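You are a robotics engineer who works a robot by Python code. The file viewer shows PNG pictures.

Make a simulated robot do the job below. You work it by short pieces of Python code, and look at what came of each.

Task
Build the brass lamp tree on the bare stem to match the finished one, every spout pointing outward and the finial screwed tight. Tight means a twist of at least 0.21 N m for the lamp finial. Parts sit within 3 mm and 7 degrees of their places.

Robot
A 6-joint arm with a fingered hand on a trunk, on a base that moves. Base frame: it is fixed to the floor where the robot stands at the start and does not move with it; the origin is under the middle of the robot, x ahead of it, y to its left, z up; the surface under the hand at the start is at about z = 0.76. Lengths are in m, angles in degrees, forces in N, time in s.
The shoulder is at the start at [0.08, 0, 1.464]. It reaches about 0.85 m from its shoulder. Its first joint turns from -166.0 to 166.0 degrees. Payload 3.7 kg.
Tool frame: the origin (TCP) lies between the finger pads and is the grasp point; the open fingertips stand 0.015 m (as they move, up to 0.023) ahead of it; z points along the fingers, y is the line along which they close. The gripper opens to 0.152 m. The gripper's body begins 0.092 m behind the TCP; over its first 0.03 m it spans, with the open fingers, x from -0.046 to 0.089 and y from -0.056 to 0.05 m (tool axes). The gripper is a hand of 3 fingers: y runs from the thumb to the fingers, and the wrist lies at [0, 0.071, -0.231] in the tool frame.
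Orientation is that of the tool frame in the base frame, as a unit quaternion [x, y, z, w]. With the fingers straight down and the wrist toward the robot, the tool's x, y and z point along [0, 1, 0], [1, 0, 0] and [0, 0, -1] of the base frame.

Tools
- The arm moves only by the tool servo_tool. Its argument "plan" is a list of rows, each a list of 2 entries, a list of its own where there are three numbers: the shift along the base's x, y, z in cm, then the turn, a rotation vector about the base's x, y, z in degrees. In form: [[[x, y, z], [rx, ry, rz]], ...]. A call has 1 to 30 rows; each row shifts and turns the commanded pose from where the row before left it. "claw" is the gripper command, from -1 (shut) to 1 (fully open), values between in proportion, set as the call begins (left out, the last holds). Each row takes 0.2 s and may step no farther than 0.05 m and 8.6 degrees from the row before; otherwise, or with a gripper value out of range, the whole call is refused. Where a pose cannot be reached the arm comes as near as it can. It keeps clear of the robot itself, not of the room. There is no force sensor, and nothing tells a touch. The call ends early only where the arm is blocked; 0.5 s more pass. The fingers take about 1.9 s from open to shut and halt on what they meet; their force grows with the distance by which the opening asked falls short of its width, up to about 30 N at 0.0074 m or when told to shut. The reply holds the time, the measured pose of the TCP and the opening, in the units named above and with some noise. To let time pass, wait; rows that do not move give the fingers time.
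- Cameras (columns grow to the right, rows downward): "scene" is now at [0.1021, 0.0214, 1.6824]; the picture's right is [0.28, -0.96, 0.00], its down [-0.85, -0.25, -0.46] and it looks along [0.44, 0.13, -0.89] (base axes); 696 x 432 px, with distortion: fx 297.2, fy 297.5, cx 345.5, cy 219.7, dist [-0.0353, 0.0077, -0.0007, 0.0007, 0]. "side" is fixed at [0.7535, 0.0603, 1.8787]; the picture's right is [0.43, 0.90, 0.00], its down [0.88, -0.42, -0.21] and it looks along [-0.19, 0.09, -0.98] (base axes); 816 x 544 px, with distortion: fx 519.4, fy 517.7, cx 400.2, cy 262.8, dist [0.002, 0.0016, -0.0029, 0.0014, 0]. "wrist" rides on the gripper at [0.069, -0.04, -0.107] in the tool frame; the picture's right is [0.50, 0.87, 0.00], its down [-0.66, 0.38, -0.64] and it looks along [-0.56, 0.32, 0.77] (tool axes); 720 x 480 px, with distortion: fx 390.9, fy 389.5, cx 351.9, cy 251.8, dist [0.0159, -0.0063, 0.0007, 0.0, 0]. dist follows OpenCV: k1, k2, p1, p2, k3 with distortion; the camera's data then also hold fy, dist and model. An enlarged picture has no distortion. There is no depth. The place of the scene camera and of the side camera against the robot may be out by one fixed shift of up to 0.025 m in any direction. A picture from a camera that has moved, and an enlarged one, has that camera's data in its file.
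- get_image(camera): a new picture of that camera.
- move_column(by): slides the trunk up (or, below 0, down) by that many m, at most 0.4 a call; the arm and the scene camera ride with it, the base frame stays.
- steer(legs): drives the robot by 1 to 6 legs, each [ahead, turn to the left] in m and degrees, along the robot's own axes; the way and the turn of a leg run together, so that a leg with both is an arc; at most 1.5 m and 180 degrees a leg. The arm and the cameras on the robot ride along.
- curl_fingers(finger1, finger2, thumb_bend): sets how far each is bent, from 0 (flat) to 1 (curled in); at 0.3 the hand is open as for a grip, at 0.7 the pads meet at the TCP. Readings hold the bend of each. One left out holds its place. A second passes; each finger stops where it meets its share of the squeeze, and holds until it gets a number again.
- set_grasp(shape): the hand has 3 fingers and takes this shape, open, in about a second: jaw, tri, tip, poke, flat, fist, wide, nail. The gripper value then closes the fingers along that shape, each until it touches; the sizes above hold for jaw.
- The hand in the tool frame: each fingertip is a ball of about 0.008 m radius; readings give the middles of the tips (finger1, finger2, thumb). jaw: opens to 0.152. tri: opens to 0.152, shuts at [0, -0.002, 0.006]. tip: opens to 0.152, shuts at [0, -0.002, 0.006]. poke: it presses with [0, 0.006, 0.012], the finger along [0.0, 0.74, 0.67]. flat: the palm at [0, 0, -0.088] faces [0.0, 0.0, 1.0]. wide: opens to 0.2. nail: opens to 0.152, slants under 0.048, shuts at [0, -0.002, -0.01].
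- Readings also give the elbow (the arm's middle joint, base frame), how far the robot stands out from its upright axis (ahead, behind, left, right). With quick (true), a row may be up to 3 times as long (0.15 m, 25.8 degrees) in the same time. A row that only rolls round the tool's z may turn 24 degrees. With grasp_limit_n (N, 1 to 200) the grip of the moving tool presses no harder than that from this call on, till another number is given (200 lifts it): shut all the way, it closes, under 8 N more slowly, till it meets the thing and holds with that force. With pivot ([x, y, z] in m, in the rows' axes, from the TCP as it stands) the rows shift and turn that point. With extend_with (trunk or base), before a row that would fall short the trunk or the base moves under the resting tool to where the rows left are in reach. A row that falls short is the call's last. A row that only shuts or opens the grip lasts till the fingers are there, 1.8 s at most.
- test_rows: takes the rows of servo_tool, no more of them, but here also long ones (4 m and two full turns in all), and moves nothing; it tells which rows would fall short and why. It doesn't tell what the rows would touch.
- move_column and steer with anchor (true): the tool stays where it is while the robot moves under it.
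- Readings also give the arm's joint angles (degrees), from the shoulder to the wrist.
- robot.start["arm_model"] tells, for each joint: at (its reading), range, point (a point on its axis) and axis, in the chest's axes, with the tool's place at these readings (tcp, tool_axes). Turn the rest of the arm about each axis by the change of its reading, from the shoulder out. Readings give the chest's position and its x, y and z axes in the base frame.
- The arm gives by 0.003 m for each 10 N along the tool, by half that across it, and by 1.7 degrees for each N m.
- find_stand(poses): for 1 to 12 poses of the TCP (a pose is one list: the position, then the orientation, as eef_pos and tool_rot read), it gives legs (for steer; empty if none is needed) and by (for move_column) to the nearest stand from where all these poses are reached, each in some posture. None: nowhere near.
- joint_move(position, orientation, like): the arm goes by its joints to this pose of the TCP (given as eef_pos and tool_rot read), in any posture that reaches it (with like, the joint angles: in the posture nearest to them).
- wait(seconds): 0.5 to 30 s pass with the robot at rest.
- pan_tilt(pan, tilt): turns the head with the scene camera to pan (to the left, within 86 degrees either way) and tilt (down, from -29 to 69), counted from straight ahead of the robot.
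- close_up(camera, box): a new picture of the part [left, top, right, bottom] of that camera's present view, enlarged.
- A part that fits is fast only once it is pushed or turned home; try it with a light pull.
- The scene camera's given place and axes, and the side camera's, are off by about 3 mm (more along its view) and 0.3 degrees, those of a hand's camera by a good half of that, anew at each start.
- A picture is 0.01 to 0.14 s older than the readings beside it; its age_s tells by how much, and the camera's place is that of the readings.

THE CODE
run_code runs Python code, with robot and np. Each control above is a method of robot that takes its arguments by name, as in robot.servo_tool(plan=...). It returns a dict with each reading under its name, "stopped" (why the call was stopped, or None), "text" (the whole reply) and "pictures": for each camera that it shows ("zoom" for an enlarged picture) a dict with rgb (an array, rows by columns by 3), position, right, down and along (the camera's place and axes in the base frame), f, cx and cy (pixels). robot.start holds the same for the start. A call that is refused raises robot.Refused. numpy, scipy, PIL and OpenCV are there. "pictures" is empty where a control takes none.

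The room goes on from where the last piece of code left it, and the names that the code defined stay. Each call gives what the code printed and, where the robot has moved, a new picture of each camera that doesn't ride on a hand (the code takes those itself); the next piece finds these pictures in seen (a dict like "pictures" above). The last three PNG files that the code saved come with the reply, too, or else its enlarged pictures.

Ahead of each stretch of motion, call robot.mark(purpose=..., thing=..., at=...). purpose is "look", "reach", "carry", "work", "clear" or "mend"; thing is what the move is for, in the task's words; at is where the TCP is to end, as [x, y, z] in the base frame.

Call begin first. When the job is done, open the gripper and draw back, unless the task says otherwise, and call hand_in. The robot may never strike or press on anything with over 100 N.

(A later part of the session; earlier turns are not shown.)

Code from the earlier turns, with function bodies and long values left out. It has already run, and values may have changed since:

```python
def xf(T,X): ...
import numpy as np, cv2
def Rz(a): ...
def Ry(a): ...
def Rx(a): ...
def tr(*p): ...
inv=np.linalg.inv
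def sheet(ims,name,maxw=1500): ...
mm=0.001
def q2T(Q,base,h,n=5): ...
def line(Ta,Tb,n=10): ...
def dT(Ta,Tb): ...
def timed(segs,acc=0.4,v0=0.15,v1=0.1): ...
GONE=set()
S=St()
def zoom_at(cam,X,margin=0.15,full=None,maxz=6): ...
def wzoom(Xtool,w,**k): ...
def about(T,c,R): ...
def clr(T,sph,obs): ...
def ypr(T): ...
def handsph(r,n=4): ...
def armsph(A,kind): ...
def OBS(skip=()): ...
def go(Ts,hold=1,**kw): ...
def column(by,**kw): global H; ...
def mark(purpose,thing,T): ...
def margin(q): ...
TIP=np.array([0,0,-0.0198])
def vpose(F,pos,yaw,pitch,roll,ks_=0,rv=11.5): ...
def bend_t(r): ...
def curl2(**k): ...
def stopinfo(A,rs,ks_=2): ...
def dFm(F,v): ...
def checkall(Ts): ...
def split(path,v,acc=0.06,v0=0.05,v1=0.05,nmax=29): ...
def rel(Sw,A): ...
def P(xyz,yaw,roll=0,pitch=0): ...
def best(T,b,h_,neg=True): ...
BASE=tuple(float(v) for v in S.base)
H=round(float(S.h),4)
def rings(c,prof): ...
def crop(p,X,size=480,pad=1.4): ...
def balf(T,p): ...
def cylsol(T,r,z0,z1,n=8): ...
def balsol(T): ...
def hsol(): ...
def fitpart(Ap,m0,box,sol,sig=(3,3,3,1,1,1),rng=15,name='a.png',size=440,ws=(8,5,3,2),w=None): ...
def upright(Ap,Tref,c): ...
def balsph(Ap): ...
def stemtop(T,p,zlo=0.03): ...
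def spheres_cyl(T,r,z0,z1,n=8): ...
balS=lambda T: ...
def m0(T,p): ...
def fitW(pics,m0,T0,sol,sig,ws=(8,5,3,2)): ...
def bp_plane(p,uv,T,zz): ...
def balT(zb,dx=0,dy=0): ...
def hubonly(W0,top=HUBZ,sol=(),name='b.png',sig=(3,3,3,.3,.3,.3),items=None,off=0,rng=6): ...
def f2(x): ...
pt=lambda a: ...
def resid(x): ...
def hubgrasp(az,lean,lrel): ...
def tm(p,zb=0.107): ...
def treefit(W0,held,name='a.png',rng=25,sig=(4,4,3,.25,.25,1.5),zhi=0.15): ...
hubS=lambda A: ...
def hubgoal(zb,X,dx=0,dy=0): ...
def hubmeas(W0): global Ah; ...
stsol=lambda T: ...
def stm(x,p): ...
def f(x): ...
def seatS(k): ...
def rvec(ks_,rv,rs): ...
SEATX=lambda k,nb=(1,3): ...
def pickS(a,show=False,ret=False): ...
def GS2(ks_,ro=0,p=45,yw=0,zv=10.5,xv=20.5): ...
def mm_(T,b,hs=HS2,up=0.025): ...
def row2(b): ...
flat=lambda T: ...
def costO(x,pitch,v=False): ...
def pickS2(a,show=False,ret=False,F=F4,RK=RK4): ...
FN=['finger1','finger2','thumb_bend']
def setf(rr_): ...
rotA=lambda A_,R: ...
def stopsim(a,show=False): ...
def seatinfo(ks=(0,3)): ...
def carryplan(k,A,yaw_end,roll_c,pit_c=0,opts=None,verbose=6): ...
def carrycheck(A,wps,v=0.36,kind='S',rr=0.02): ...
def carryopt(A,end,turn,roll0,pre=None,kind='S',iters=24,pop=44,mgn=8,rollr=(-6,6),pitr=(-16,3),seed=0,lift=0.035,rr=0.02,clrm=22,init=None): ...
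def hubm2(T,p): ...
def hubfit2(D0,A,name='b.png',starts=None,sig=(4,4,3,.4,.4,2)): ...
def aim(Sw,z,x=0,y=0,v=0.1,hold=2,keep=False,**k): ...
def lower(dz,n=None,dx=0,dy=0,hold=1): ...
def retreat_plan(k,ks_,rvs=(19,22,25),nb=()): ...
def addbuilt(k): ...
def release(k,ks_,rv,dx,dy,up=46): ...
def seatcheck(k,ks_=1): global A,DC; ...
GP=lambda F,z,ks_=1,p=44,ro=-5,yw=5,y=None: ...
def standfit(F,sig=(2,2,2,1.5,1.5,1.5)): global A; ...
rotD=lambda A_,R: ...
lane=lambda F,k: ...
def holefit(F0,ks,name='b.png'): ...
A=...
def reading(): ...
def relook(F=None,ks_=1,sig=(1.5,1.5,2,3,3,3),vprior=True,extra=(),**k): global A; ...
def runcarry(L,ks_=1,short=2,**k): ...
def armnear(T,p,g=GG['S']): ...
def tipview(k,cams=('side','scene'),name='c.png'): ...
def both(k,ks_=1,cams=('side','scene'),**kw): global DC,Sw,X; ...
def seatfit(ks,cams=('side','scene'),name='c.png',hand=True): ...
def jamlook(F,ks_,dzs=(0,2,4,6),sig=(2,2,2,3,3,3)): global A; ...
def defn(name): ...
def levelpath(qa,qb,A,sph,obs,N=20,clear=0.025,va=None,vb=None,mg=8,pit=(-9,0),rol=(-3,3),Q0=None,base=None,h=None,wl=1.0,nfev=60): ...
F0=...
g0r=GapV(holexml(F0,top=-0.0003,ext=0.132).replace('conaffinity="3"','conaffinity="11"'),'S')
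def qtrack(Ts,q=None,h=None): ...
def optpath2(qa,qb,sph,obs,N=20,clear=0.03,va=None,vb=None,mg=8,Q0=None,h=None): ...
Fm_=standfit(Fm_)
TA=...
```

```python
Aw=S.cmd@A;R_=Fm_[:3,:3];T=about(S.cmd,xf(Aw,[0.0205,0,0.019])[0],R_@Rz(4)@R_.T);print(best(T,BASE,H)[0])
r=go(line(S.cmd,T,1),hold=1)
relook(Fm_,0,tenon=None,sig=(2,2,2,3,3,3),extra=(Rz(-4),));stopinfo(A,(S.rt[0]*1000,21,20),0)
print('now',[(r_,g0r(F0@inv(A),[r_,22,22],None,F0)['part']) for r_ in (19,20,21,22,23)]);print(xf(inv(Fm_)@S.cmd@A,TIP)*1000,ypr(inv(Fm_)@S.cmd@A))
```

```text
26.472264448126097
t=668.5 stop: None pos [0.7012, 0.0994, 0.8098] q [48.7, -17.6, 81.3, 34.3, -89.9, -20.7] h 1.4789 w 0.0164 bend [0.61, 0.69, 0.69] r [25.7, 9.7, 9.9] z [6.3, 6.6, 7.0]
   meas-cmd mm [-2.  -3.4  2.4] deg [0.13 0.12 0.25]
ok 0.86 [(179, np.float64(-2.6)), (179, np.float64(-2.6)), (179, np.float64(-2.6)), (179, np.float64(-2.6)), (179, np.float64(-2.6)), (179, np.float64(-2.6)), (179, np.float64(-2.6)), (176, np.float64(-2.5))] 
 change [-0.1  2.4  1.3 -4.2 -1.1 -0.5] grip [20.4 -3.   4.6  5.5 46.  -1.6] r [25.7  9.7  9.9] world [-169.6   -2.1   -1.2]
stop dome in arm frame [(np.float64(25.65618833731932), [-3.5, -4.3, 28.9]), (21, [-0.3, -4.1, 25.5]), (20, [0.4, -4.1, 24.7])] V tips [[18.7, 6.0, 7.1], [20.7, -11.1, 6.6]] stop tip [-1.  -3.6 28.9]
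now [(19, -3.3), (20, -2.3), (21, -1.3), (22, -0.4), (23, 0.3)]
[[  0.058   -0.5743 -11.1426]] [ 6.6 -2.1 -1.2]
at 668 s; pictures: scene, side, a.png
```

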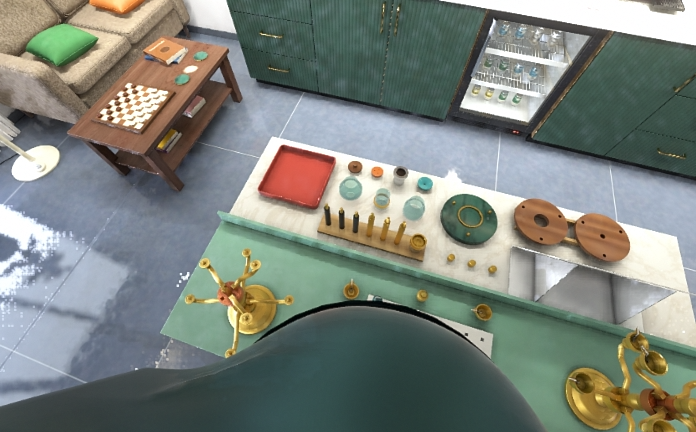

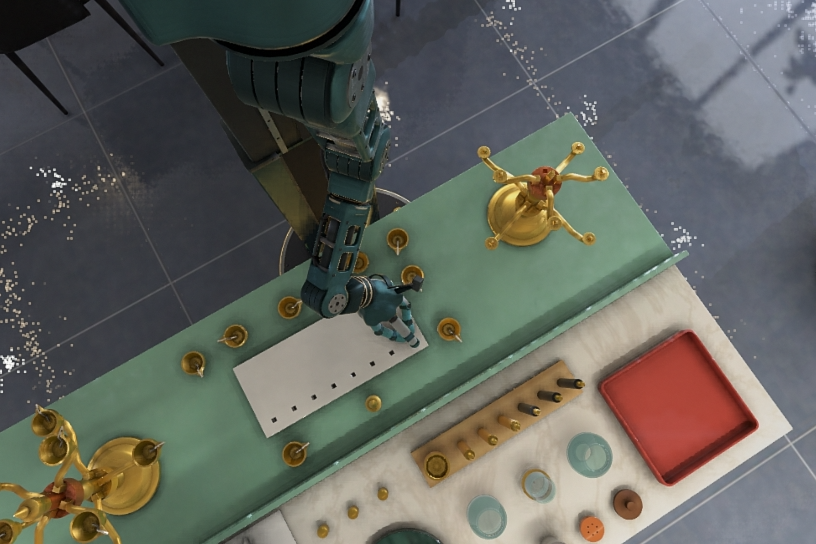

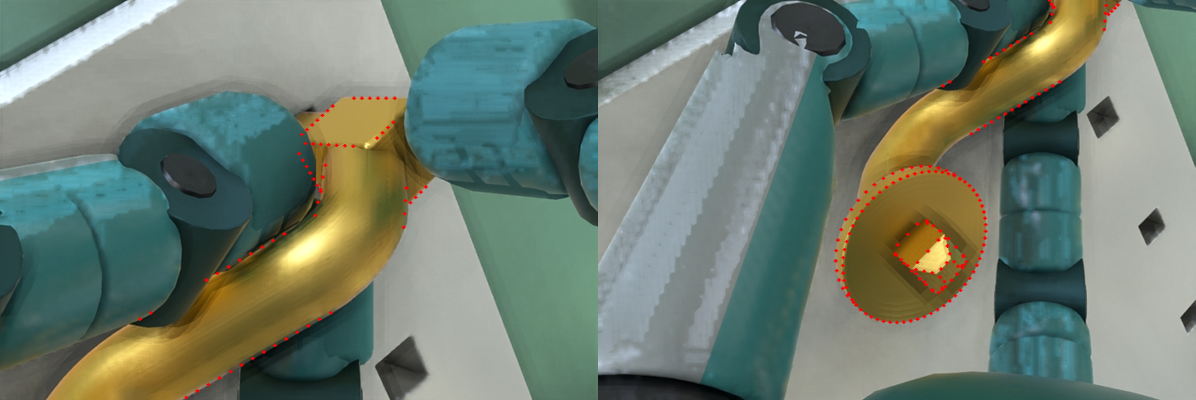

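```python
Tn=F0@inv(A)
for j in range(3):
    rr_=[40,40,40];rr_[j]=S.rt[j]*1000;print(FN[j],g0r(Tn,rr_,None,F0)['part'])
for name,Tp,rs in (('S3',vpose(F0,[21.7,2.5,8.1],3,38.2,-0.7,1),[8.7,21.5,6.9]),('S2',vpose(F0,[20.3,-3.3,5.6],-2.6,43.6,0.4,2),[9.7,7.4,21.2]),('before',vpose(F0,[20.1,-0.4,6.5],4.9,45.3,-5.9,0),[25.7,9.5,9.2])):
    o=[]
    for j in range(3):
        rr_=[40,40,40];rr_[j]=rs[j];o.append(g0r(Tp,rr_,None,F0)['part'])
    print(name,o)
z1=zoom_at('side',xf(F0,np.array([[-.02,-.03,0],[.07,.03,0.04],[-.02,.03,0],[.07,-.03,0]])),margin=0.0)
w=robot.get_image(camera='wrist')['pictures']['wrist'];zw=wzoom(xf(A,np.array([[-.01,0,-.01],[0.06,0,0.02],[0.02,0.02,0.03],[0.02,-.02,0]])),w)
sheet([z1['rgb'],zw['rgb']],'c.png',maxw=1600)
```

```text
finger1 2.3
finger2 0.6
thumb_bend 2.0
S3 [-2.6, -0.1, -1.1]
S2 [-0.8, 1.4, 0.0]
before [3.8, 0.9, -2.2]
at 668 s; pictures: c.png
```

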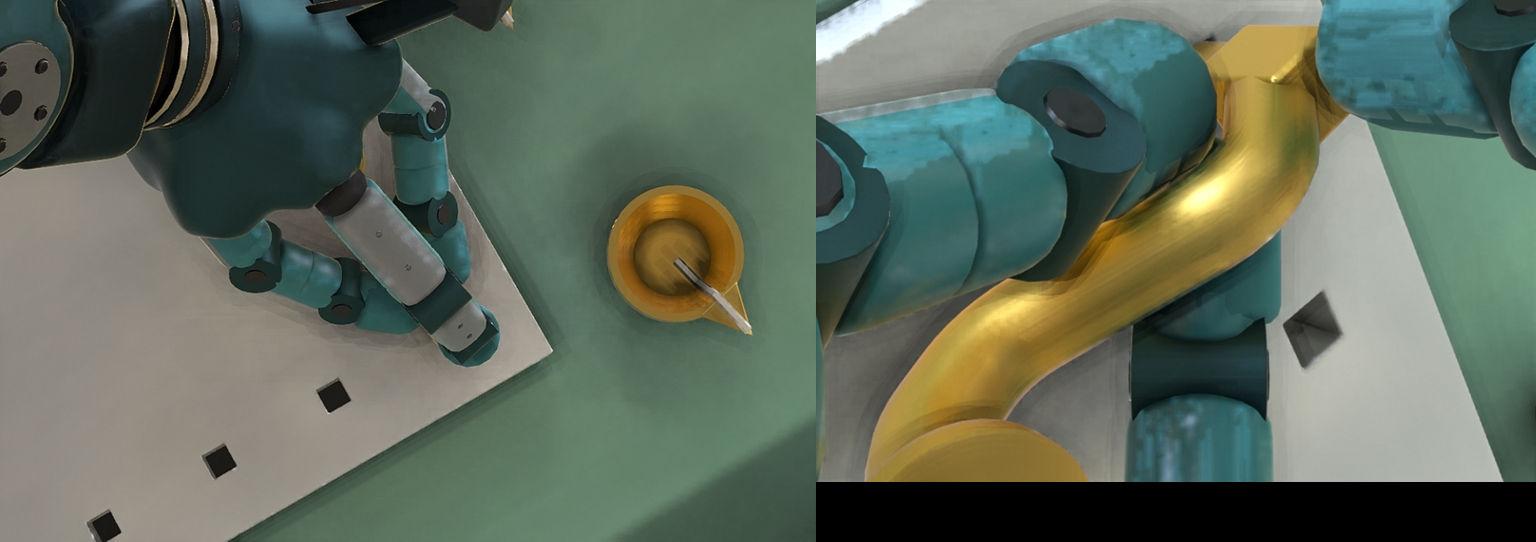

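```python
r=go([S.cmd,dFm(Fm_,[0,1.2,-1.5])@S.cmd,dFm(Fm_,[0,2.6,-1.5])@S.cmd],hold=2)
relook(Fm_,0,tenon=None,sig=(2,2,2,3,3,3),extra=(Rz(-4),));stopinfo(A,(S.rt[0]*1000,21,20),0)
def gaps(F,g_):
    o=[]
    for j in range(3):
        rr_=[40,40,40];rr_[j]=S.rt[j]*1000;o.append(g_(F@inv(A),rr_,None,F)['part'])
    return o
print(gaps(F0,g0r),xf(inv(Fm_)@S.cmd@A,TIP)*1000,ypr(inv(Fm_)@S.cmd@A))
```

```text
t=669.5 stop: None pos [0.7002, 0.0985, 0.8058] q [49.2, -17.0, 80.2, 34.1, -89.6, -21.3] h 1.4789 w 0.0157 bend [0.61, 0.7, 0.7] r [25.7, 8.5, 8.9] z [6.3, 6.3, 6.4]
   meas-cmd mm [-3.2 -1.7 -0.1] deg [0.13 0.12 0.25]
ok 0.89 [(164, np.float64(-0.6)), (163, np.float64(-0.6)), (163, np.float64(-0.7)), (163, np.float64(-0.6)), (161, np.float64(-0.7)), (161, np.float64(-0.7)), (161, np.float64(-0.7)), (161, np.float64(-0.7))] 
 change [ 1.  -2.3  2.6 -0.2  4.5 -0.6] grip [19.1 -0.5  3.5  5.9 41.4 -1.9] r [25.7  8.5  8.9] world [-170.2    2.4   -1.4]
stop dome in arm frame [(np.float64(25.65618833731932), [-6.6, -2.2, 25.9]), (21, [-3.1, -1.9, 22.7]), (20, [-2.4, -1.9, 22.1])] V tips [[17.7, 6.9, 6.0], [18.8, -8.2, 6.8]] stop tip [-4.1 -1.5 26.1]
[-0.7, 0.8, -0.8] [[-0.2895 -0.3074 -9.9899]] [ 6.   2.4 -1.4]
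at 669 s; pictures: scene, side, a.png
```

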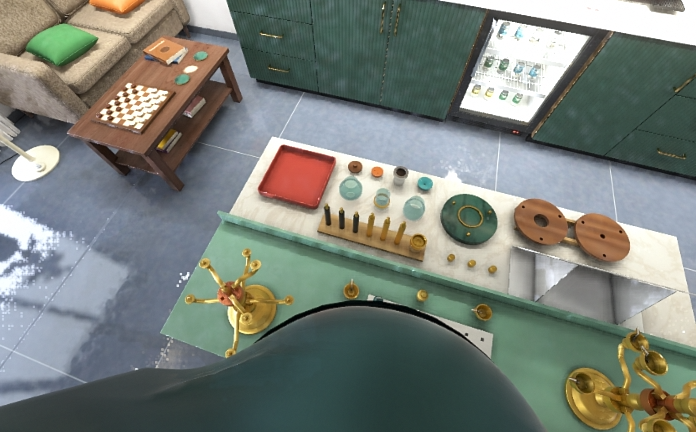

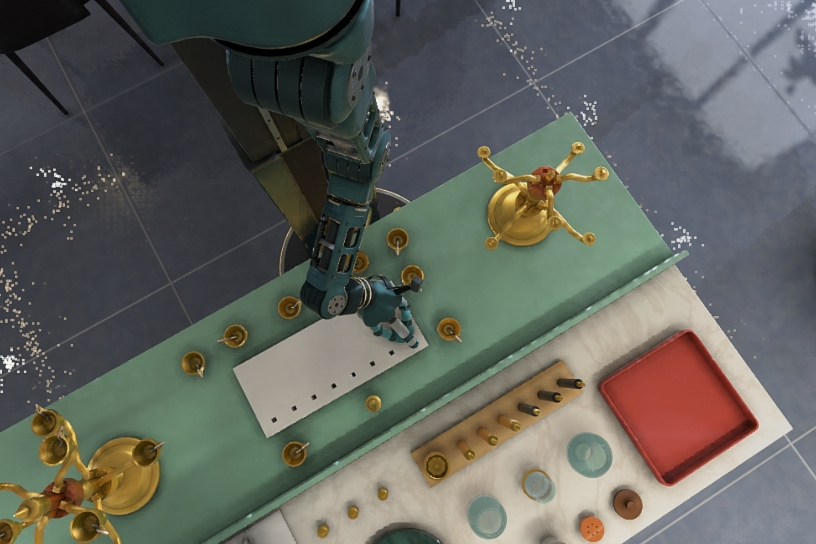

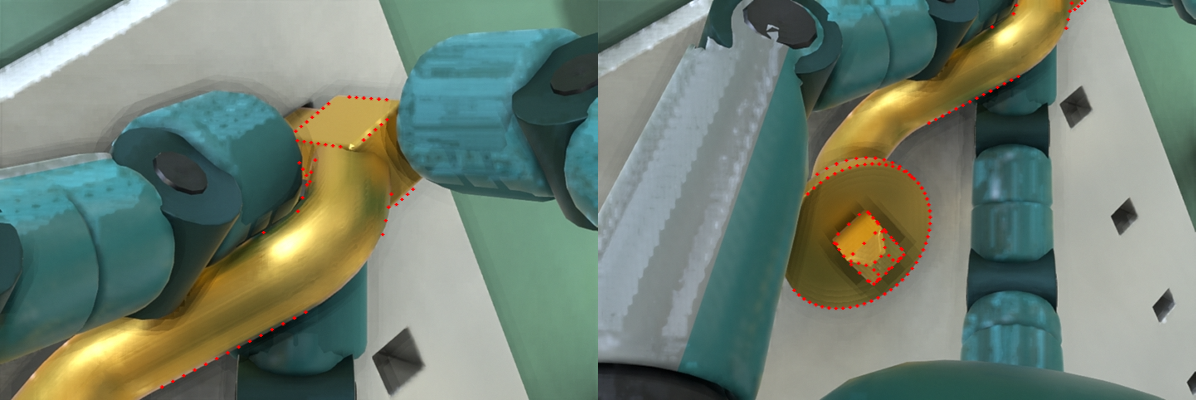

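```python
r=go([S.cmd,dFm(Fm_,[1.4,0,1.8])@S.cmd],hold=2)
relook(Fm_,0,tenon=None,sig=(2,2,2,3,3,3),extra=(Ry(-4),));stopinfo(A,(S.rt[0]*1000,21,20),0)
print(gaps(F0,g0r),xf(inv(Fm_)@S.cmd@A,TIP)*1000,ypr(inv(Fm_)@S.cmd@A));print('now',[(r_,g0r(F0@inv(A),[r_,40,40],None,F0)['part']) for r_ in (19,20,21,22,23,24)])
```

```text
t=670.2 stop: None pos [0.6997, 0.0985, 0.8079] q [49.4, -17.3, 80.9, 34.0, -90.1, -21.2] h 1.4789 w 0.0157 bend [0.61, 0.7, 0.7] r [25.7, 10.7, 9.7] z [6.3, 5.6, 7.4]
   meas-cmd mm [-2.3 -1.6  0.2] deg [0.13 0.12 0.25]
ok 0.87 [(163, np.float64(0.5)), (162, np.float64(0.5)), (156, np.float64(0.6)), (155, np.float64(0.6)), (155, np.float64(0.6)), (144, np.float64(0.6)), (144, np.float64(0.6)), (143, np.float64(0.6))] 
 change [-0.5 -0.2 -1.6 -0.1  0.   0.3] grip [19.6 -0.5  5.1  5.7 41.4 -1.8] r [25.7 10.7  9.7] world [-170.     2.5   -1.5]
stop dome in arm frame [(np.float64(25.65618833731932), [-6.1, -2.0, 27.4]), (21, [-2.6, -1.8, 24.3]), (20, [-1.9, -1.7, 23.6])] V tips [[18.9, 9.3, 7.6], [19.8, -8.2, 6.5]] stop tip [-3.6 -1.4 27.7]
[0.8, 2.0, -0.7] [[ 0.559  -0.5842 -9.7358]] [ 6.2  2.5 -1.5]
now [(19, -3.7), (20, -3.0), (21, -2.3), (22, -1.7), (23, -1.0), (24, -0.3)]
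at 670 s; pictures: scene, side, a.png
```

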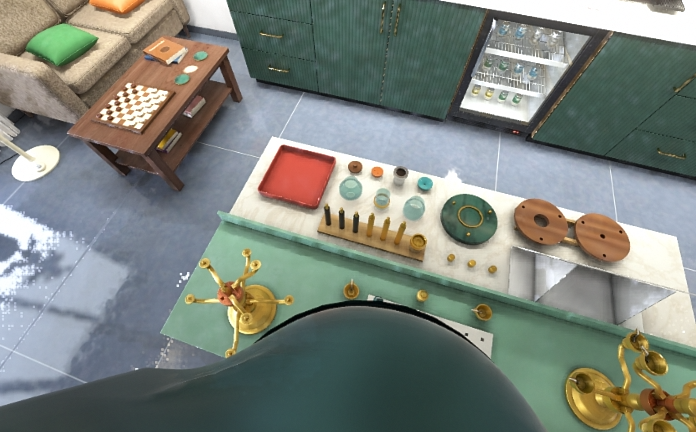

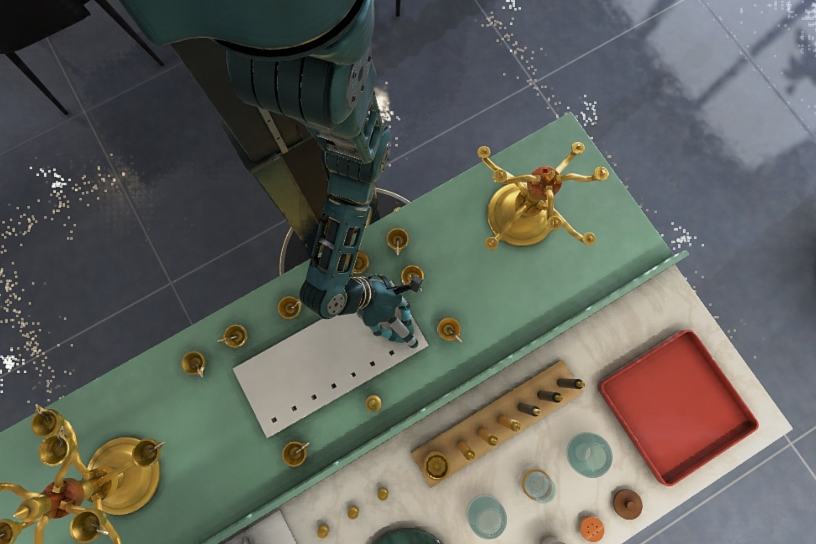

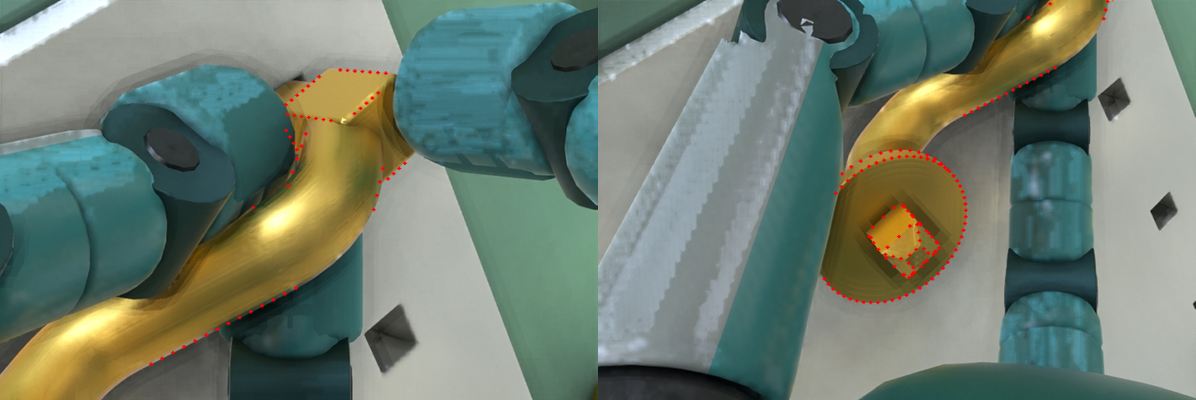

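```python
r=go([S.cmd,dFm(Fm_,[1.0,0,2.2])@S.cmd],hold=2)
relook(Fm_,0,tenon=None,sig=(2,2,2,3,3,3),extra=(Ry(-4),));stopinfo(A,(S.rt[0]*1000,21,20),0)
gp_=[(r_,g0r(F0@inv(A),[r_,40,40],None,F0)['part']) for r_ in (19,20,21,22,23,24)];print(gaps(F0,g0r),xf(inv(Fm_)@S.cmd@A,TIP)*1000,ypr(inv(Fm_)@S.cmd@A),gp_)
```

```text
t=670.9 stop: None pos [0.6991, 0.0977, 0.8096] q [49.7, -17.5, 81.4, 33.8, -90.5, -21.3] h 1.4789 w 0.0157 bend [0.61, 0.69, 0.7] r [25.7, 10.7, 9.7] z [6.3, 5.6, 7.4]
   meas-cmd mm [-1.9 -2.3 -0.3] deg [0.13 0.12 0.25]
ok 0.84 [(160, np.float64(0.3)), (160, np.float64(0.3)), (160, np.float64(0.3)), (160, np.float64(0.3)), (160, np.float64(0.3)), (160, np.float64(0.3)), (160, np.float64(0.3)), (157, np.float64(0.3))] 
 change [-1.  -0.1 -0.7  0.4 -0.8  1.1] grip [20.7 -0.8  5.5  4.6 42.2 -2.1] r [25.7 10.7  9.7] world [-168.9    1.7   -1. ]
stop dome in arm frame [(np.float64(25.65618833731932), [-4.8, -1.7, 28.2]), (21, [-1.4, -1.5, 25.0]), (20, [-0.6, -1.5, 24.3])] V tips [[20.2, 9.0, 8.0], [20.7, -8.5, 7.0]] stop tip [-2.3 -1.  28.4]
[1.6, 2.3, -0.6] [[ 0.8041 -0.6118 -8.2057]] [ 7.3  1.7 -1. ] [(19, -3.5), (20, -2.5), (21, -1.6), (22, -0.9), (23, -0.2), (24, 0.5)]
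at 671 s; pictures: scene, side, a.png
```

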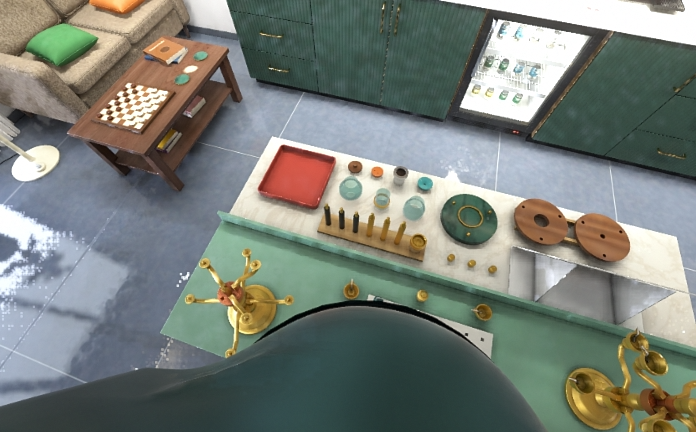

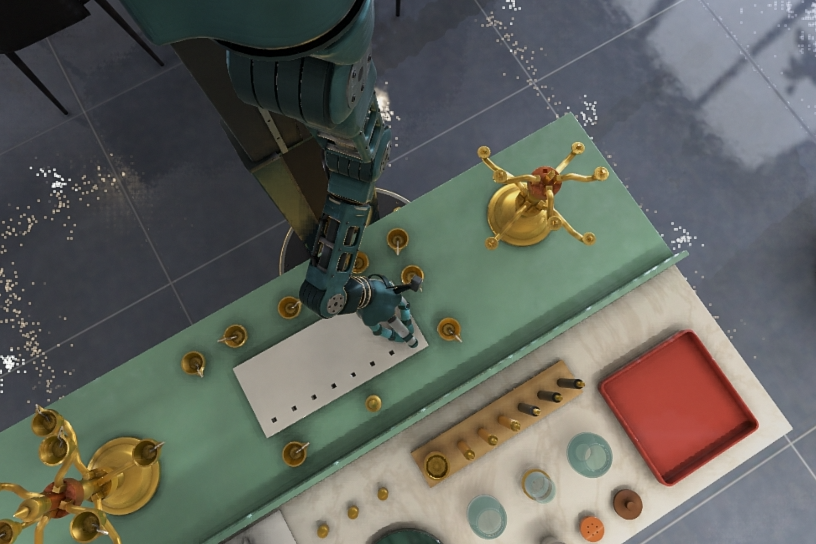

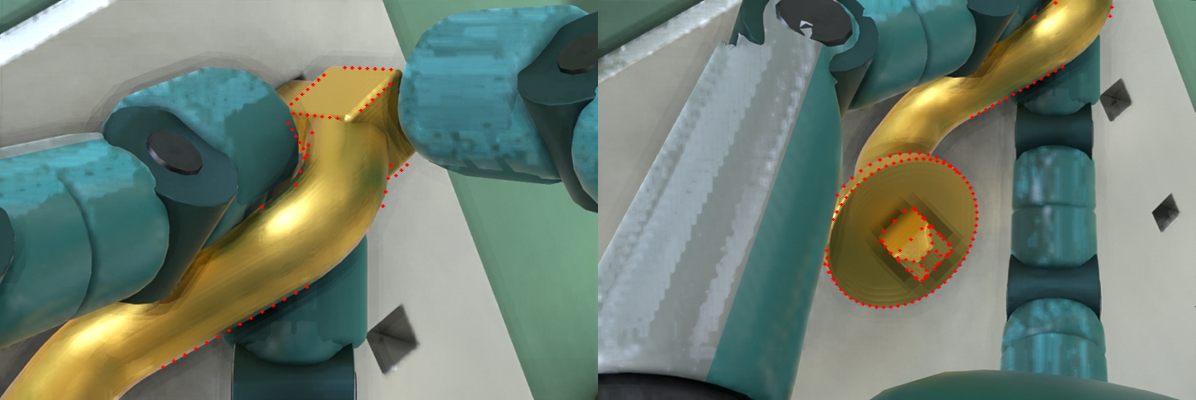

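```python
curl2(finger1=bend_t(20.4),finger2=0.705,thumb_bend=0.708)
relook(Fm_,0,tenon=None,sig=(2,2,2,3,3,3),extra=(Ry(-4),));stopinfo(A,(S.rt[0]*1000,),0)
print(gaps(F0,g0r),xf(inv(Fm_)@S.cmd@A,TIP)*1000,ypr(inv(Fm_)@S.cmd@A))
```

```text
t=671.9 stop: None pos [0.6989, 0.0978, 0.8099] q [49.7, -17.5, 81.4, 33.8, -90.5, -21.3] h 1.4789 w 0.0113 bend [0.63, 0.69, 0.7] r [20.5, 9.0, 9.7] z [7.3, 7.1, 7.4]
[[0.018, 0.0099, 0.0073], [-0.0076, 0.0049, 0.0071], [-0.0008, -0.0097, 0.0074]] meas-cmd [-2.1 -2.2  0. ]
ok 0.89 [(168, np.float64(-0.6)), (168, np.float64(-0.6)), (168, np.float64(-0.6)), (168, np.float64(-0.6)), (168, np.float64(-0.6)), (168, np.float64(-0.6)), (168, np.float64(-0.6)), (164, np.float64(-0.6))] 
 change [-0.1  0.1 -0.5  0.  -0.4  0.3] grip [20.8 -0.9  5.9  4.3 42.6 -2.1] r [20.5  9.   9.7] world [-168.6    1.3   -1. ]
stop dome in arm frame [(np.float64(20.54288197892399), [-0.8, -1.5, 25.2])] V tips [[18.8, 7.4, 7.9], [20.8, -8.6, 7.3]] stop tip [ 1.1 -1.8 24.8]
[-1.8, 0.6, -0.5] [[ 0.8412 -0.5434 -8.6736]] [ 7.6  1.3 -1. ]
at 672 s; pictures: scene, side, a.png
```

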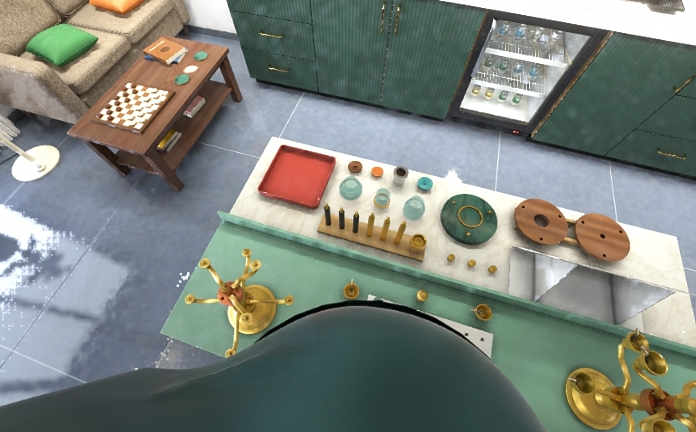

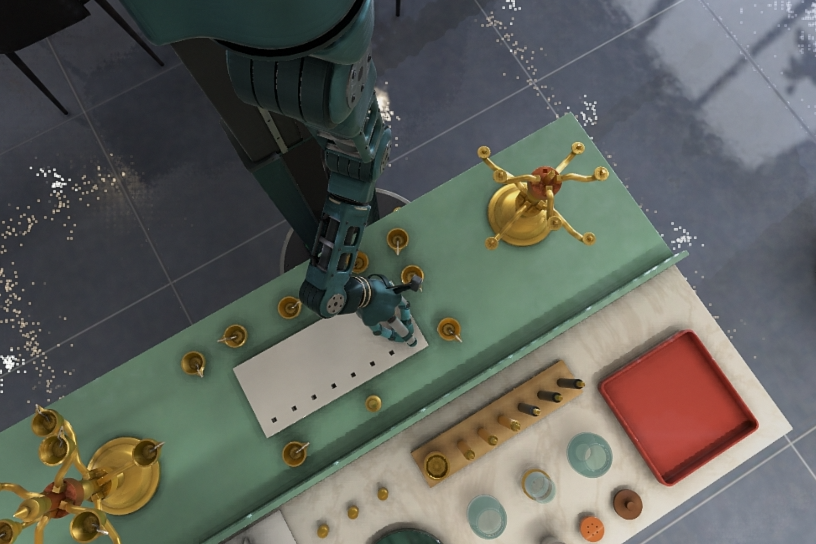

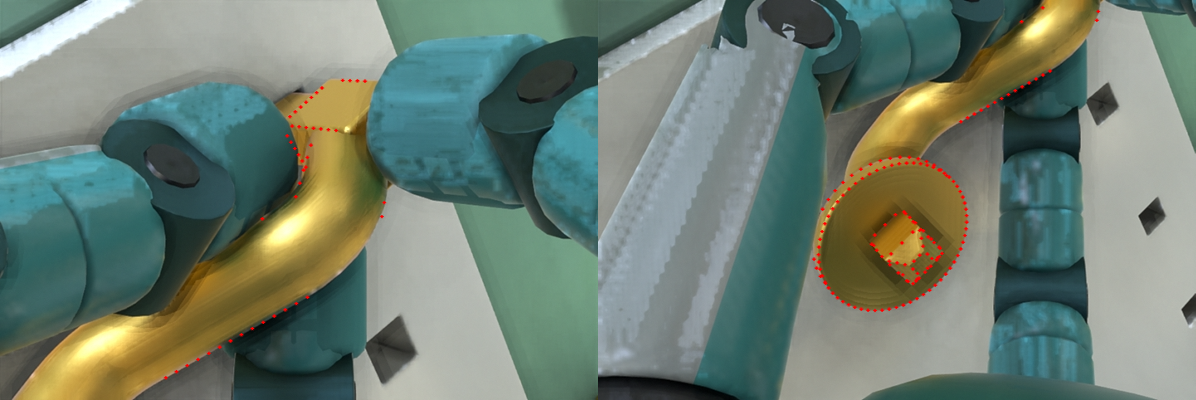

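```python
curl2(finger1=bend_t(19.3),finger2=0.705,thumb_bend=0.708)
mark('carry','short arm',seatS(1)@inv(A))
Aw=S.cmd@A;R_=Fm_[:3,:3];T=about(S.cmd,xf(Aw,[0,0,-0.016])[0],R_@Rz(-3.5)@Ry(-2.5)@Rx(0.5)@R_.T)
r=go(timed([(line(S.cmd,tr(0,0,0.002)@T,3),0.2),(line(tr(0,0,0.002)@T,tr(0,0,0.0045)@T),0.08)],acc=0.06,v0=0.06,v1=0.04),hold=1)
d=relook(Fm_,0,tenon=None,sig=(2,2,2,3,3,3));stopinfo(A,(S.rt[0]*1000,),0);print(gaps(F0,g0r),xf(inv(Fm_)@S.cmd@A,TIP)*1000,ypr(inv(Fm_)@S.cmd@A))
```

```text
t=672.7 stop: None pos [0.6991, 0.0978, 0.8101] q [49.8, -17.5, 81.5, 33.9, -90.5, -21.4] h 1.4789 w 0.0105 bend [0.64, 0.69, 0.7] r [20.2, 9.2, 8.8] z [6.0, 6.3, 6.6]
[[0.0175, 0.01, 0.006], [-0.008, 0.0046, 0.0063], [-0.0003, -0.0088, 0.0066]] meas-cmd [-1.9 -2.2  0.2]
t=674.0 stop: None pos [0.7012, 0.0992, 0.8145] q [45.8, -19.5, 85.8, 34.9, -89.1, -12.6] h 1.4789 w 0.0097 bend [0.64, 0.69, 0.7] r [20.2, 9.2, 7.9] z [6.0, 6.3, 6.3]
   meas-cmd mm [-0.9 -2.4 -0.8] deg [-0.06  0.3  -0.01]
ok 0.91 [(169, np.float64(-0.6)), (169, np.float64(-0.6)), (169, np.float64(-0.6)), (169, np.float64(-0.6)), (169, np.float64(-0.6)), (169, np.float64(-0.6)), (169, np.float64(-0.6))] 
 change [-0.4  0.  -0.4 -0.1 -0.3  1.6] grip [21.2 -1.5  6.1  2.7 42.9 -2.1] r [20.2  9.2  7.9] world [-170.4   -1.5   -0.9]
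stop dome in arm frame [(np.float64(20.155644370746376), [-0.0, -1.5, 25.3])] V tips [[20.3, 6.8, 8.5], [20.5, -8.0, 9.5]] stop tip [ 2.7 -1.5 25.8]
[-2.2, 0.7, -1.3] [[ 0.6983 -0.5525 -4.5666]] [ 5.8 -1.5 -0.9]
at 674 s; pictures: scene, side, a.png
```

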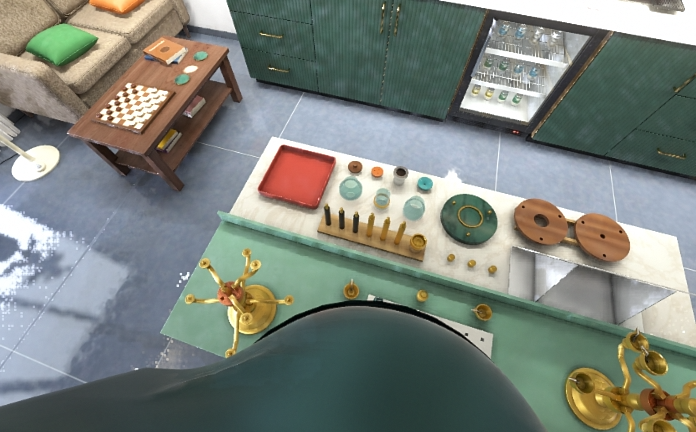

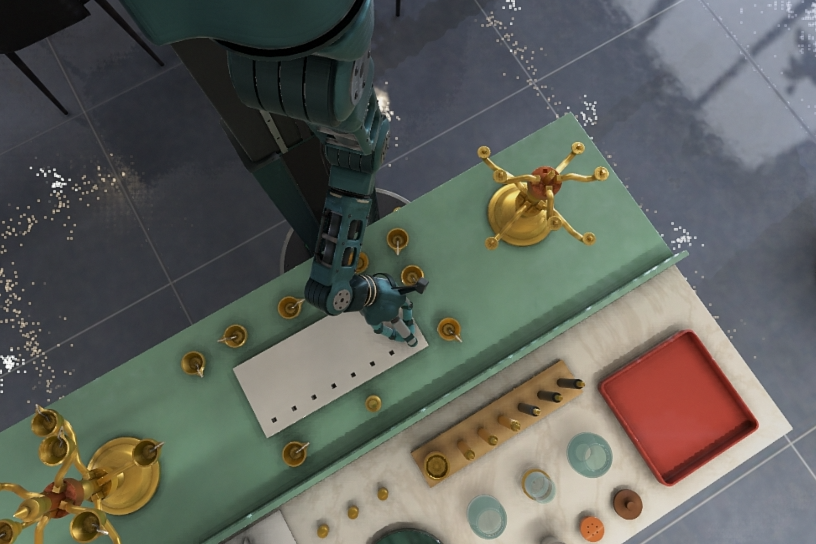

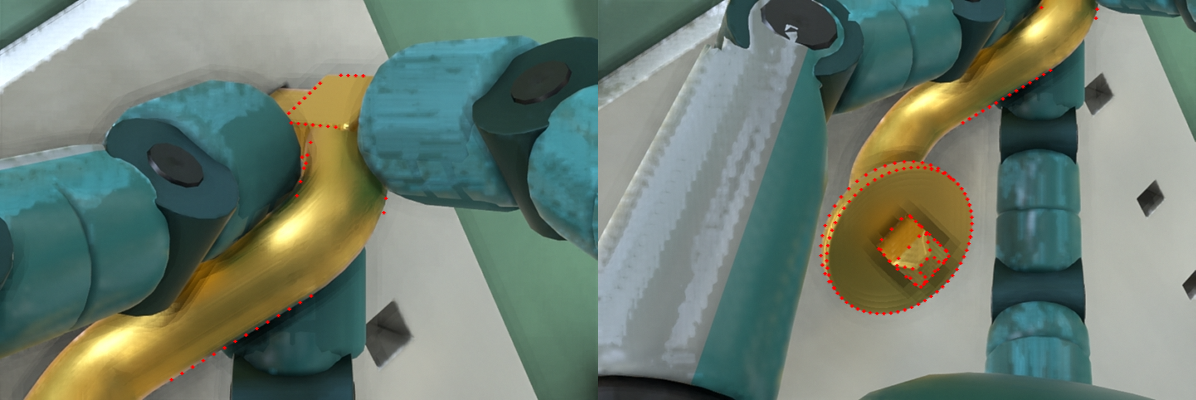

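```python
r=go(timed([(line(S.cmd,tr(0,0,0.012)@S.cmd),0.09)],acc=0.05,v0=0.04,v1=0.04),hold=2)
relook(Fm_,0,tenon=None,sig=(2,2,2,3,3,3),extra=(Ry(8),));stopinfo(A,(S.rt[0]*1000,),0);print(xf(inv(Fm_)@S.cmd@A,TIP)*1000,ypr(inv(Fm_)@S.cmd@A))
GONE.add('a0')
for h in (1.479,1.44,1.42,1.40,1.39,1.38,1.37,1.36):
    T=tr(.002,.003,-.002)@seatS(1)@inv(A);print(h,[int(best(dFm(seatS(1),u)@T,BASE,h)[0]) for u in ([0,0,0],[0,0,12],[2,0,24],[10,0,36],[20,0,46])],best(T,BASE,h)[1].round(0))
```

```text
t=675.3 stop: None pos [0.6992, 0.0992, 0.8276] q [46.0, -20.6, 89.7, 34.8, -91.6, -11.3] h 1.4789 w 0.0096 bend [0.64, 0.69, 0.7] r [20.2, 9.2, 7.9] z [6.0, 6.3, 6.3]
   meas-cmd mm [-2.9 -2.4  0.3] deg [0.04 0.2  0.17]
ok 0.88 [(158, np.float64(-0.4)), (158, np.float64(-0.4)), (158, np.float64(-0.4)), (158, np.float64(-0.4)), (158, np.float64(-0.4)), (158, np.float64(-0.4)), (158, np.float64(-0.4)), (158, np.float64(-0.4))] 
 change [-0.2 -0.8  0.2 -2.   0.4  0.7] grip [21.3 -1.2  6.1  1.9 42.4 -0.1] r [20.2  9.2  7.9] world [-169.7   -1.1   -2.9]
stop dome in arm frame [(np.float64(20.155644370746376), [-0.0, -1.6, 25.1])] V tips [[20.5, 7.0, 8.7], [20.5, -7.8, 9.2]] stop tip [ 2.7 -1.6 25.6]
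[[ 0.563  -2.0428  7.6171]] [ 6.5 -1.1 -2.9]
1.479 [0, 0, 2, 2, 2] [-99.  14.  87. -34. -84. 172.]
1.44 [4, 5, 6, 7, 6] [-99.  15.  95. -34. -90. 168.]
1.42 [6, 7, 8, 9, 9] [-99.  16.  98. -34. -94. 166.]
1.4 [8, 9, 11, 11, 10] [-99.  17. 101. -34. -97. 163.]
1.39 [9, 11, 12, 10, 8] [-99.  18. 102. -34. -99. 162.]
1.38 [10, 12, 10, 8, 7] [ -99.   18.  103.  -35. -100.  161.]
1.37 [12, 11, 9, 7, 5] [ -99.   19.  105.  -35. -102.  160.]
1.36 [11, 9, 7, 5, 4] [ -99.   20.  106.  -35. -104.  159.]
at 675 s; pictures: scene, side, a.png
```

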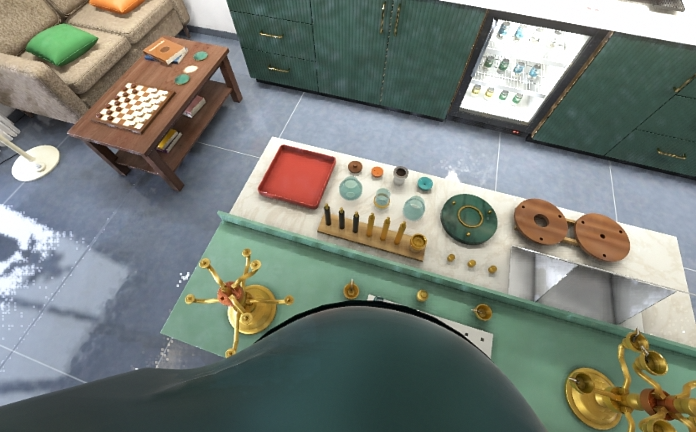

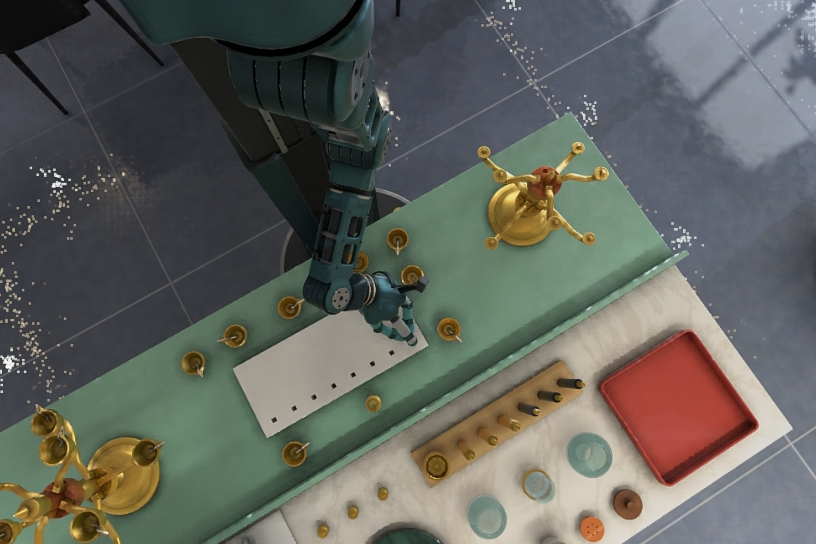

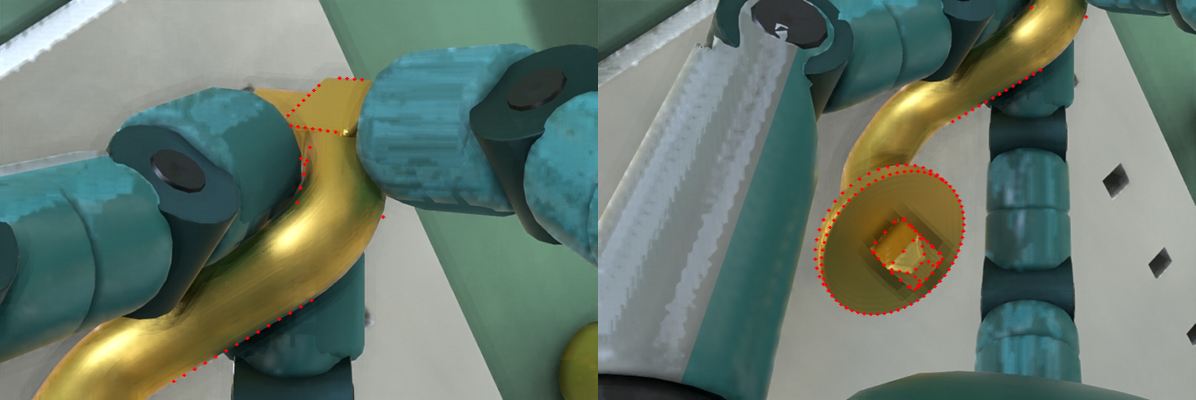

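```python
end=tr(.002,.003,0)@seatS(1)@tr(0.010,0,0.0198+0.016);DZ=0.08;pre=tr(0,0,DZ)@end
Aw=S.cmd@A;w0=P(Aw[:3,3]+[0,0,0.03],ypr(Aw)[0],-1,-2)
sph=np.r_[handsph(0.02),armsph(A,'S')];ob=[o for o in OBS() if o[0][:3] not in ('ref','bac','eas')]
qa=qtrack([w0@inv(A)])[0];qb=best(pre@inv(A),BASE,H)[1];print(qa.round(0),qb.round(0))
Q=levelpath(qa,qb,A,sph,ob,clear=0.04,va=[0.3,0.2,0.8],pit=(-7,0),rol=(-3,3),N=20)
Tq=q2T(Q,BASE,H,1);print(np.array([np.r_[q,(T@A)[:3,3]*1000,ypr(T@A),clr(T,sph,ob)[0]] for q,T in zip(Q,Tq)][::2]).round(0).astype(int))
mid=q2T(Q,BASE,H);mid[0]=w0@inv(A);mid[-1]=pre@inv(A)
path=[a@inv(A) for a in line(Aw,w0,6)]+mid[1:]
L=split(path,0.42);print([len(l) for l in L]);Ts=[L[0][0]]+[T for l in L for T in l[1:]];Qa=qtrack(Ts);print(min(margin(q) for q in Qa),np.abs(np.diff(Qa,axis=0)).max());print(checkall(Ts))
print([clr(tr(0,0,-u)@pre@inv(A),sph,ob) for u in (0,.02,.04,.06,.08)]);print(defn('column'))
```

```text
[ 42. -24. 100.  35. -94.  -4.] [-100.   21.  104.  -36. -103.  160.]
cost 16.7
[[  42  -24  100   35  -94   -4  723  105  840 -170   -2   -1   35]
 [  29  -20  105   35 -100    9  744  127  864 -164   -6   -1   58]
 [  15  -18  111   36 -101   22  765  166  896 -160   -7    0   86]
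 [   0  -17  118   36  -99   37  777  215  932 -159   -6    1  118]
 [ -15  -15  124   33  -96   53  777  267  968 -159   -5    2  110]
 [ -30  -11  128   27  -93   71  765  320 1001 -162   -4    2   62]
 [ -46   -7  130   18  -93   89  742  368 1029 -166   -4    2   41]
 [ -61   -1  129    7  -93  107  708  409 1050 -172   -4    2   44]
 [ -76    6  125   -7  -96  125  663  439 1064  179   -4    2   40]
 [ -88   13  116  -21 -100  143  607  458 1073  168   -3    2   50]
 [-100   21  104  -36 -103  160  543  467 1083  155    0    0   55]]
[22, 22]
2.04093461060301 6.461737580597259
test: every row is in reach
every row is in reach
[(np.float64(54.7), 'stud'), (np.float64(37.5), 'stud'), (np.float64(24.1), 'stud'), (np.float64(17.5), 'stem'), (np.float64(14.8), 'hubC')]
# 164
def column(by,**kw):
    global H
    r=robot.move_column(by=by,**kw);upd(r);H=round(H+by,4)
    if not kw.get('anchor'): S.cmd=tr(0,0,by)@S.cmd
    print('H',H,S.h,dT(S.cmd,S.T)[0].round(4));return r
at 675 s; pictures: scene, side
```

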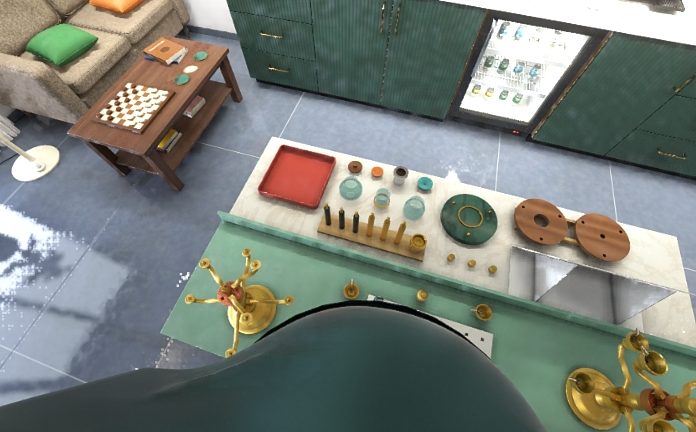

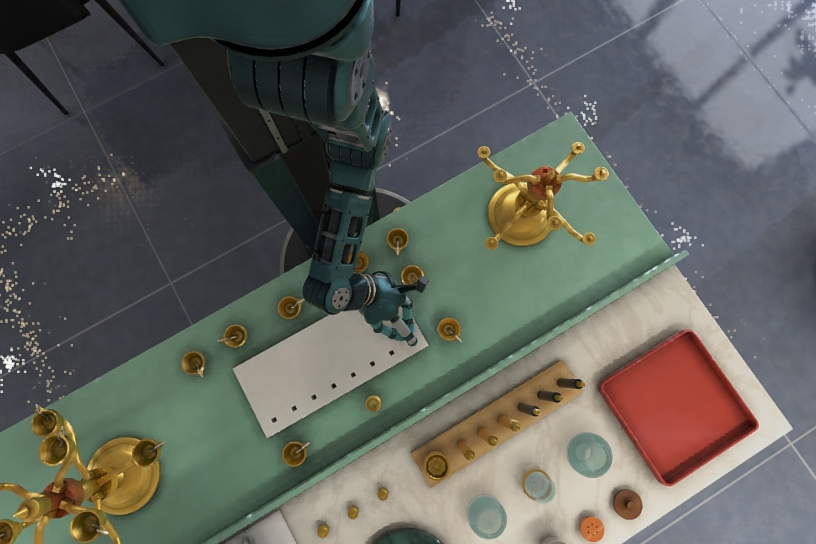

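```python
okc=runcarry(L,0,short=0,tenon=None);print(okc,S.q)
if okc:
    column(-DZ);relook(None,0,tenon=None)
    DC=hubfit2(tr(2*mm,3*mm,-1*mm),A);Sw=DC@seatS(1);X=rel(Sw,A);tipview(1)
```

```text
t=680.0 stop: None pos [0.7432, 0.312, 1.0201] q [-30.0, -11.9, 129.0, 27.6, -93.8, 70.4] h 1.4789 w 0.0096 bend [0.64, 0.69, 0.7] r [20.2, 9.2, 7.9] z [6.0, 6.3, 6.3]
   meas-cmd mm [-2.3 -2.5  0.8] deg [-0.02 -0.    0.07]
ok 0.91 [(169, np.float64(-0.7)), (169, np.float64(-0.7)), (169, np.float64(-0.7)), (169, np.float64(-0.7)), (169, np.float64(-0.7)), (168, np.float64(-0.7)), (168, np.float64(-0.7))] 
 change [-0.2  0.1 -0.2  0.   0.3  0.5] grip [21.5 -1.5  6.4  1.5 42.1 -0.1] r [20.2  9.2  7.9] world [-161.    -4.3    1.9]
t=684.6 stop: None pos [0.5216, 0.4749, 1.0997] q [-100.5, 20.3, 105.3, -35.7, -103.6, 160.2] h 1.4789 w 0.0096 bend [0.64, 0.69, 0.7] r [20.2, 9.2, 7.9] z [6.0, 6.3, 6.3]
   meas-cmd mm [-1.7 -2.3 -0.1] deg [ 0.44  0.18 -0.08]
ok 0.95 [(182, np.float64(-0.4)), (179, np.float64(-0.5)), (179, np.float64(-0.5)), (179, np.float64(-0.5)), (179, np.float64(-0.4)), (178, np.float64(-0.4)), (176, np.float64(-0.4))] 
 change [-0.3 -0.4  0.5  0.   0.4  0.5] grip [21.7 -1.3  6.1  1.  41.7 -0.2] r [20.2  9.2  7.9] world [156.1   0.7   0.1]
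True [-100.5   20.3  105.3  -35.7 -103.6  160.2]
t=686.1 stop: None pos [0.5219, 0.4755, 1.0202] q [-100.4, 20.3, 105.3, -35.6, -103.7, 160.1] h 1.3996 w 0.0096 bend [0.64, 0.69, 0.7] r [20.2, 9.2, 7.9] z [6.0, 6.3, 6.3]
H 1.399 1.3996 [-0.0014 -0.0017  0.0004]
ok 0.93 [(174, np.float64(-0.6)), (174, np.float64(-0.6)), (174, np.float64(-0.6)), (174, np.float64(-0.6)), (172, np.float64(-0.6)), (172, np.float64(-0.6)), (172, np.float64(-0.6))] 
 change [ 0.1  0.1 -0.5  0.1 -0.2  0.1] grip [21.6 -1.4  6.4  0.9 41.9 -0.2] r [20.2  9.2  7.9] world [156.3   0.5   0.1]
[0.88, 0.87, 0.87, 0.86, 0.86, 0.82, 0.38] ('84', '93', '0.25') hub shift [ 4.38  0.48 -1.76] [-1.   -0.34  0.94] sd [0.08 0.17 0.32 0.12 0.17 0.25]
tip [12.36 -1.75 18.03] yaw pitch roll [ 0.1 -0.2 -0.6] world pitch roll [0.5 0.1]
side tip [10.98 -0.24 18.03] sd [0.09 0.06] ['97/98', '78/84']
scene tip [11.21  0.44 18.03] sd [0.07 0.11] ['101/101', '77/81']
at 686 s; pictures: scene, side, a.png, b.png, c.png
```

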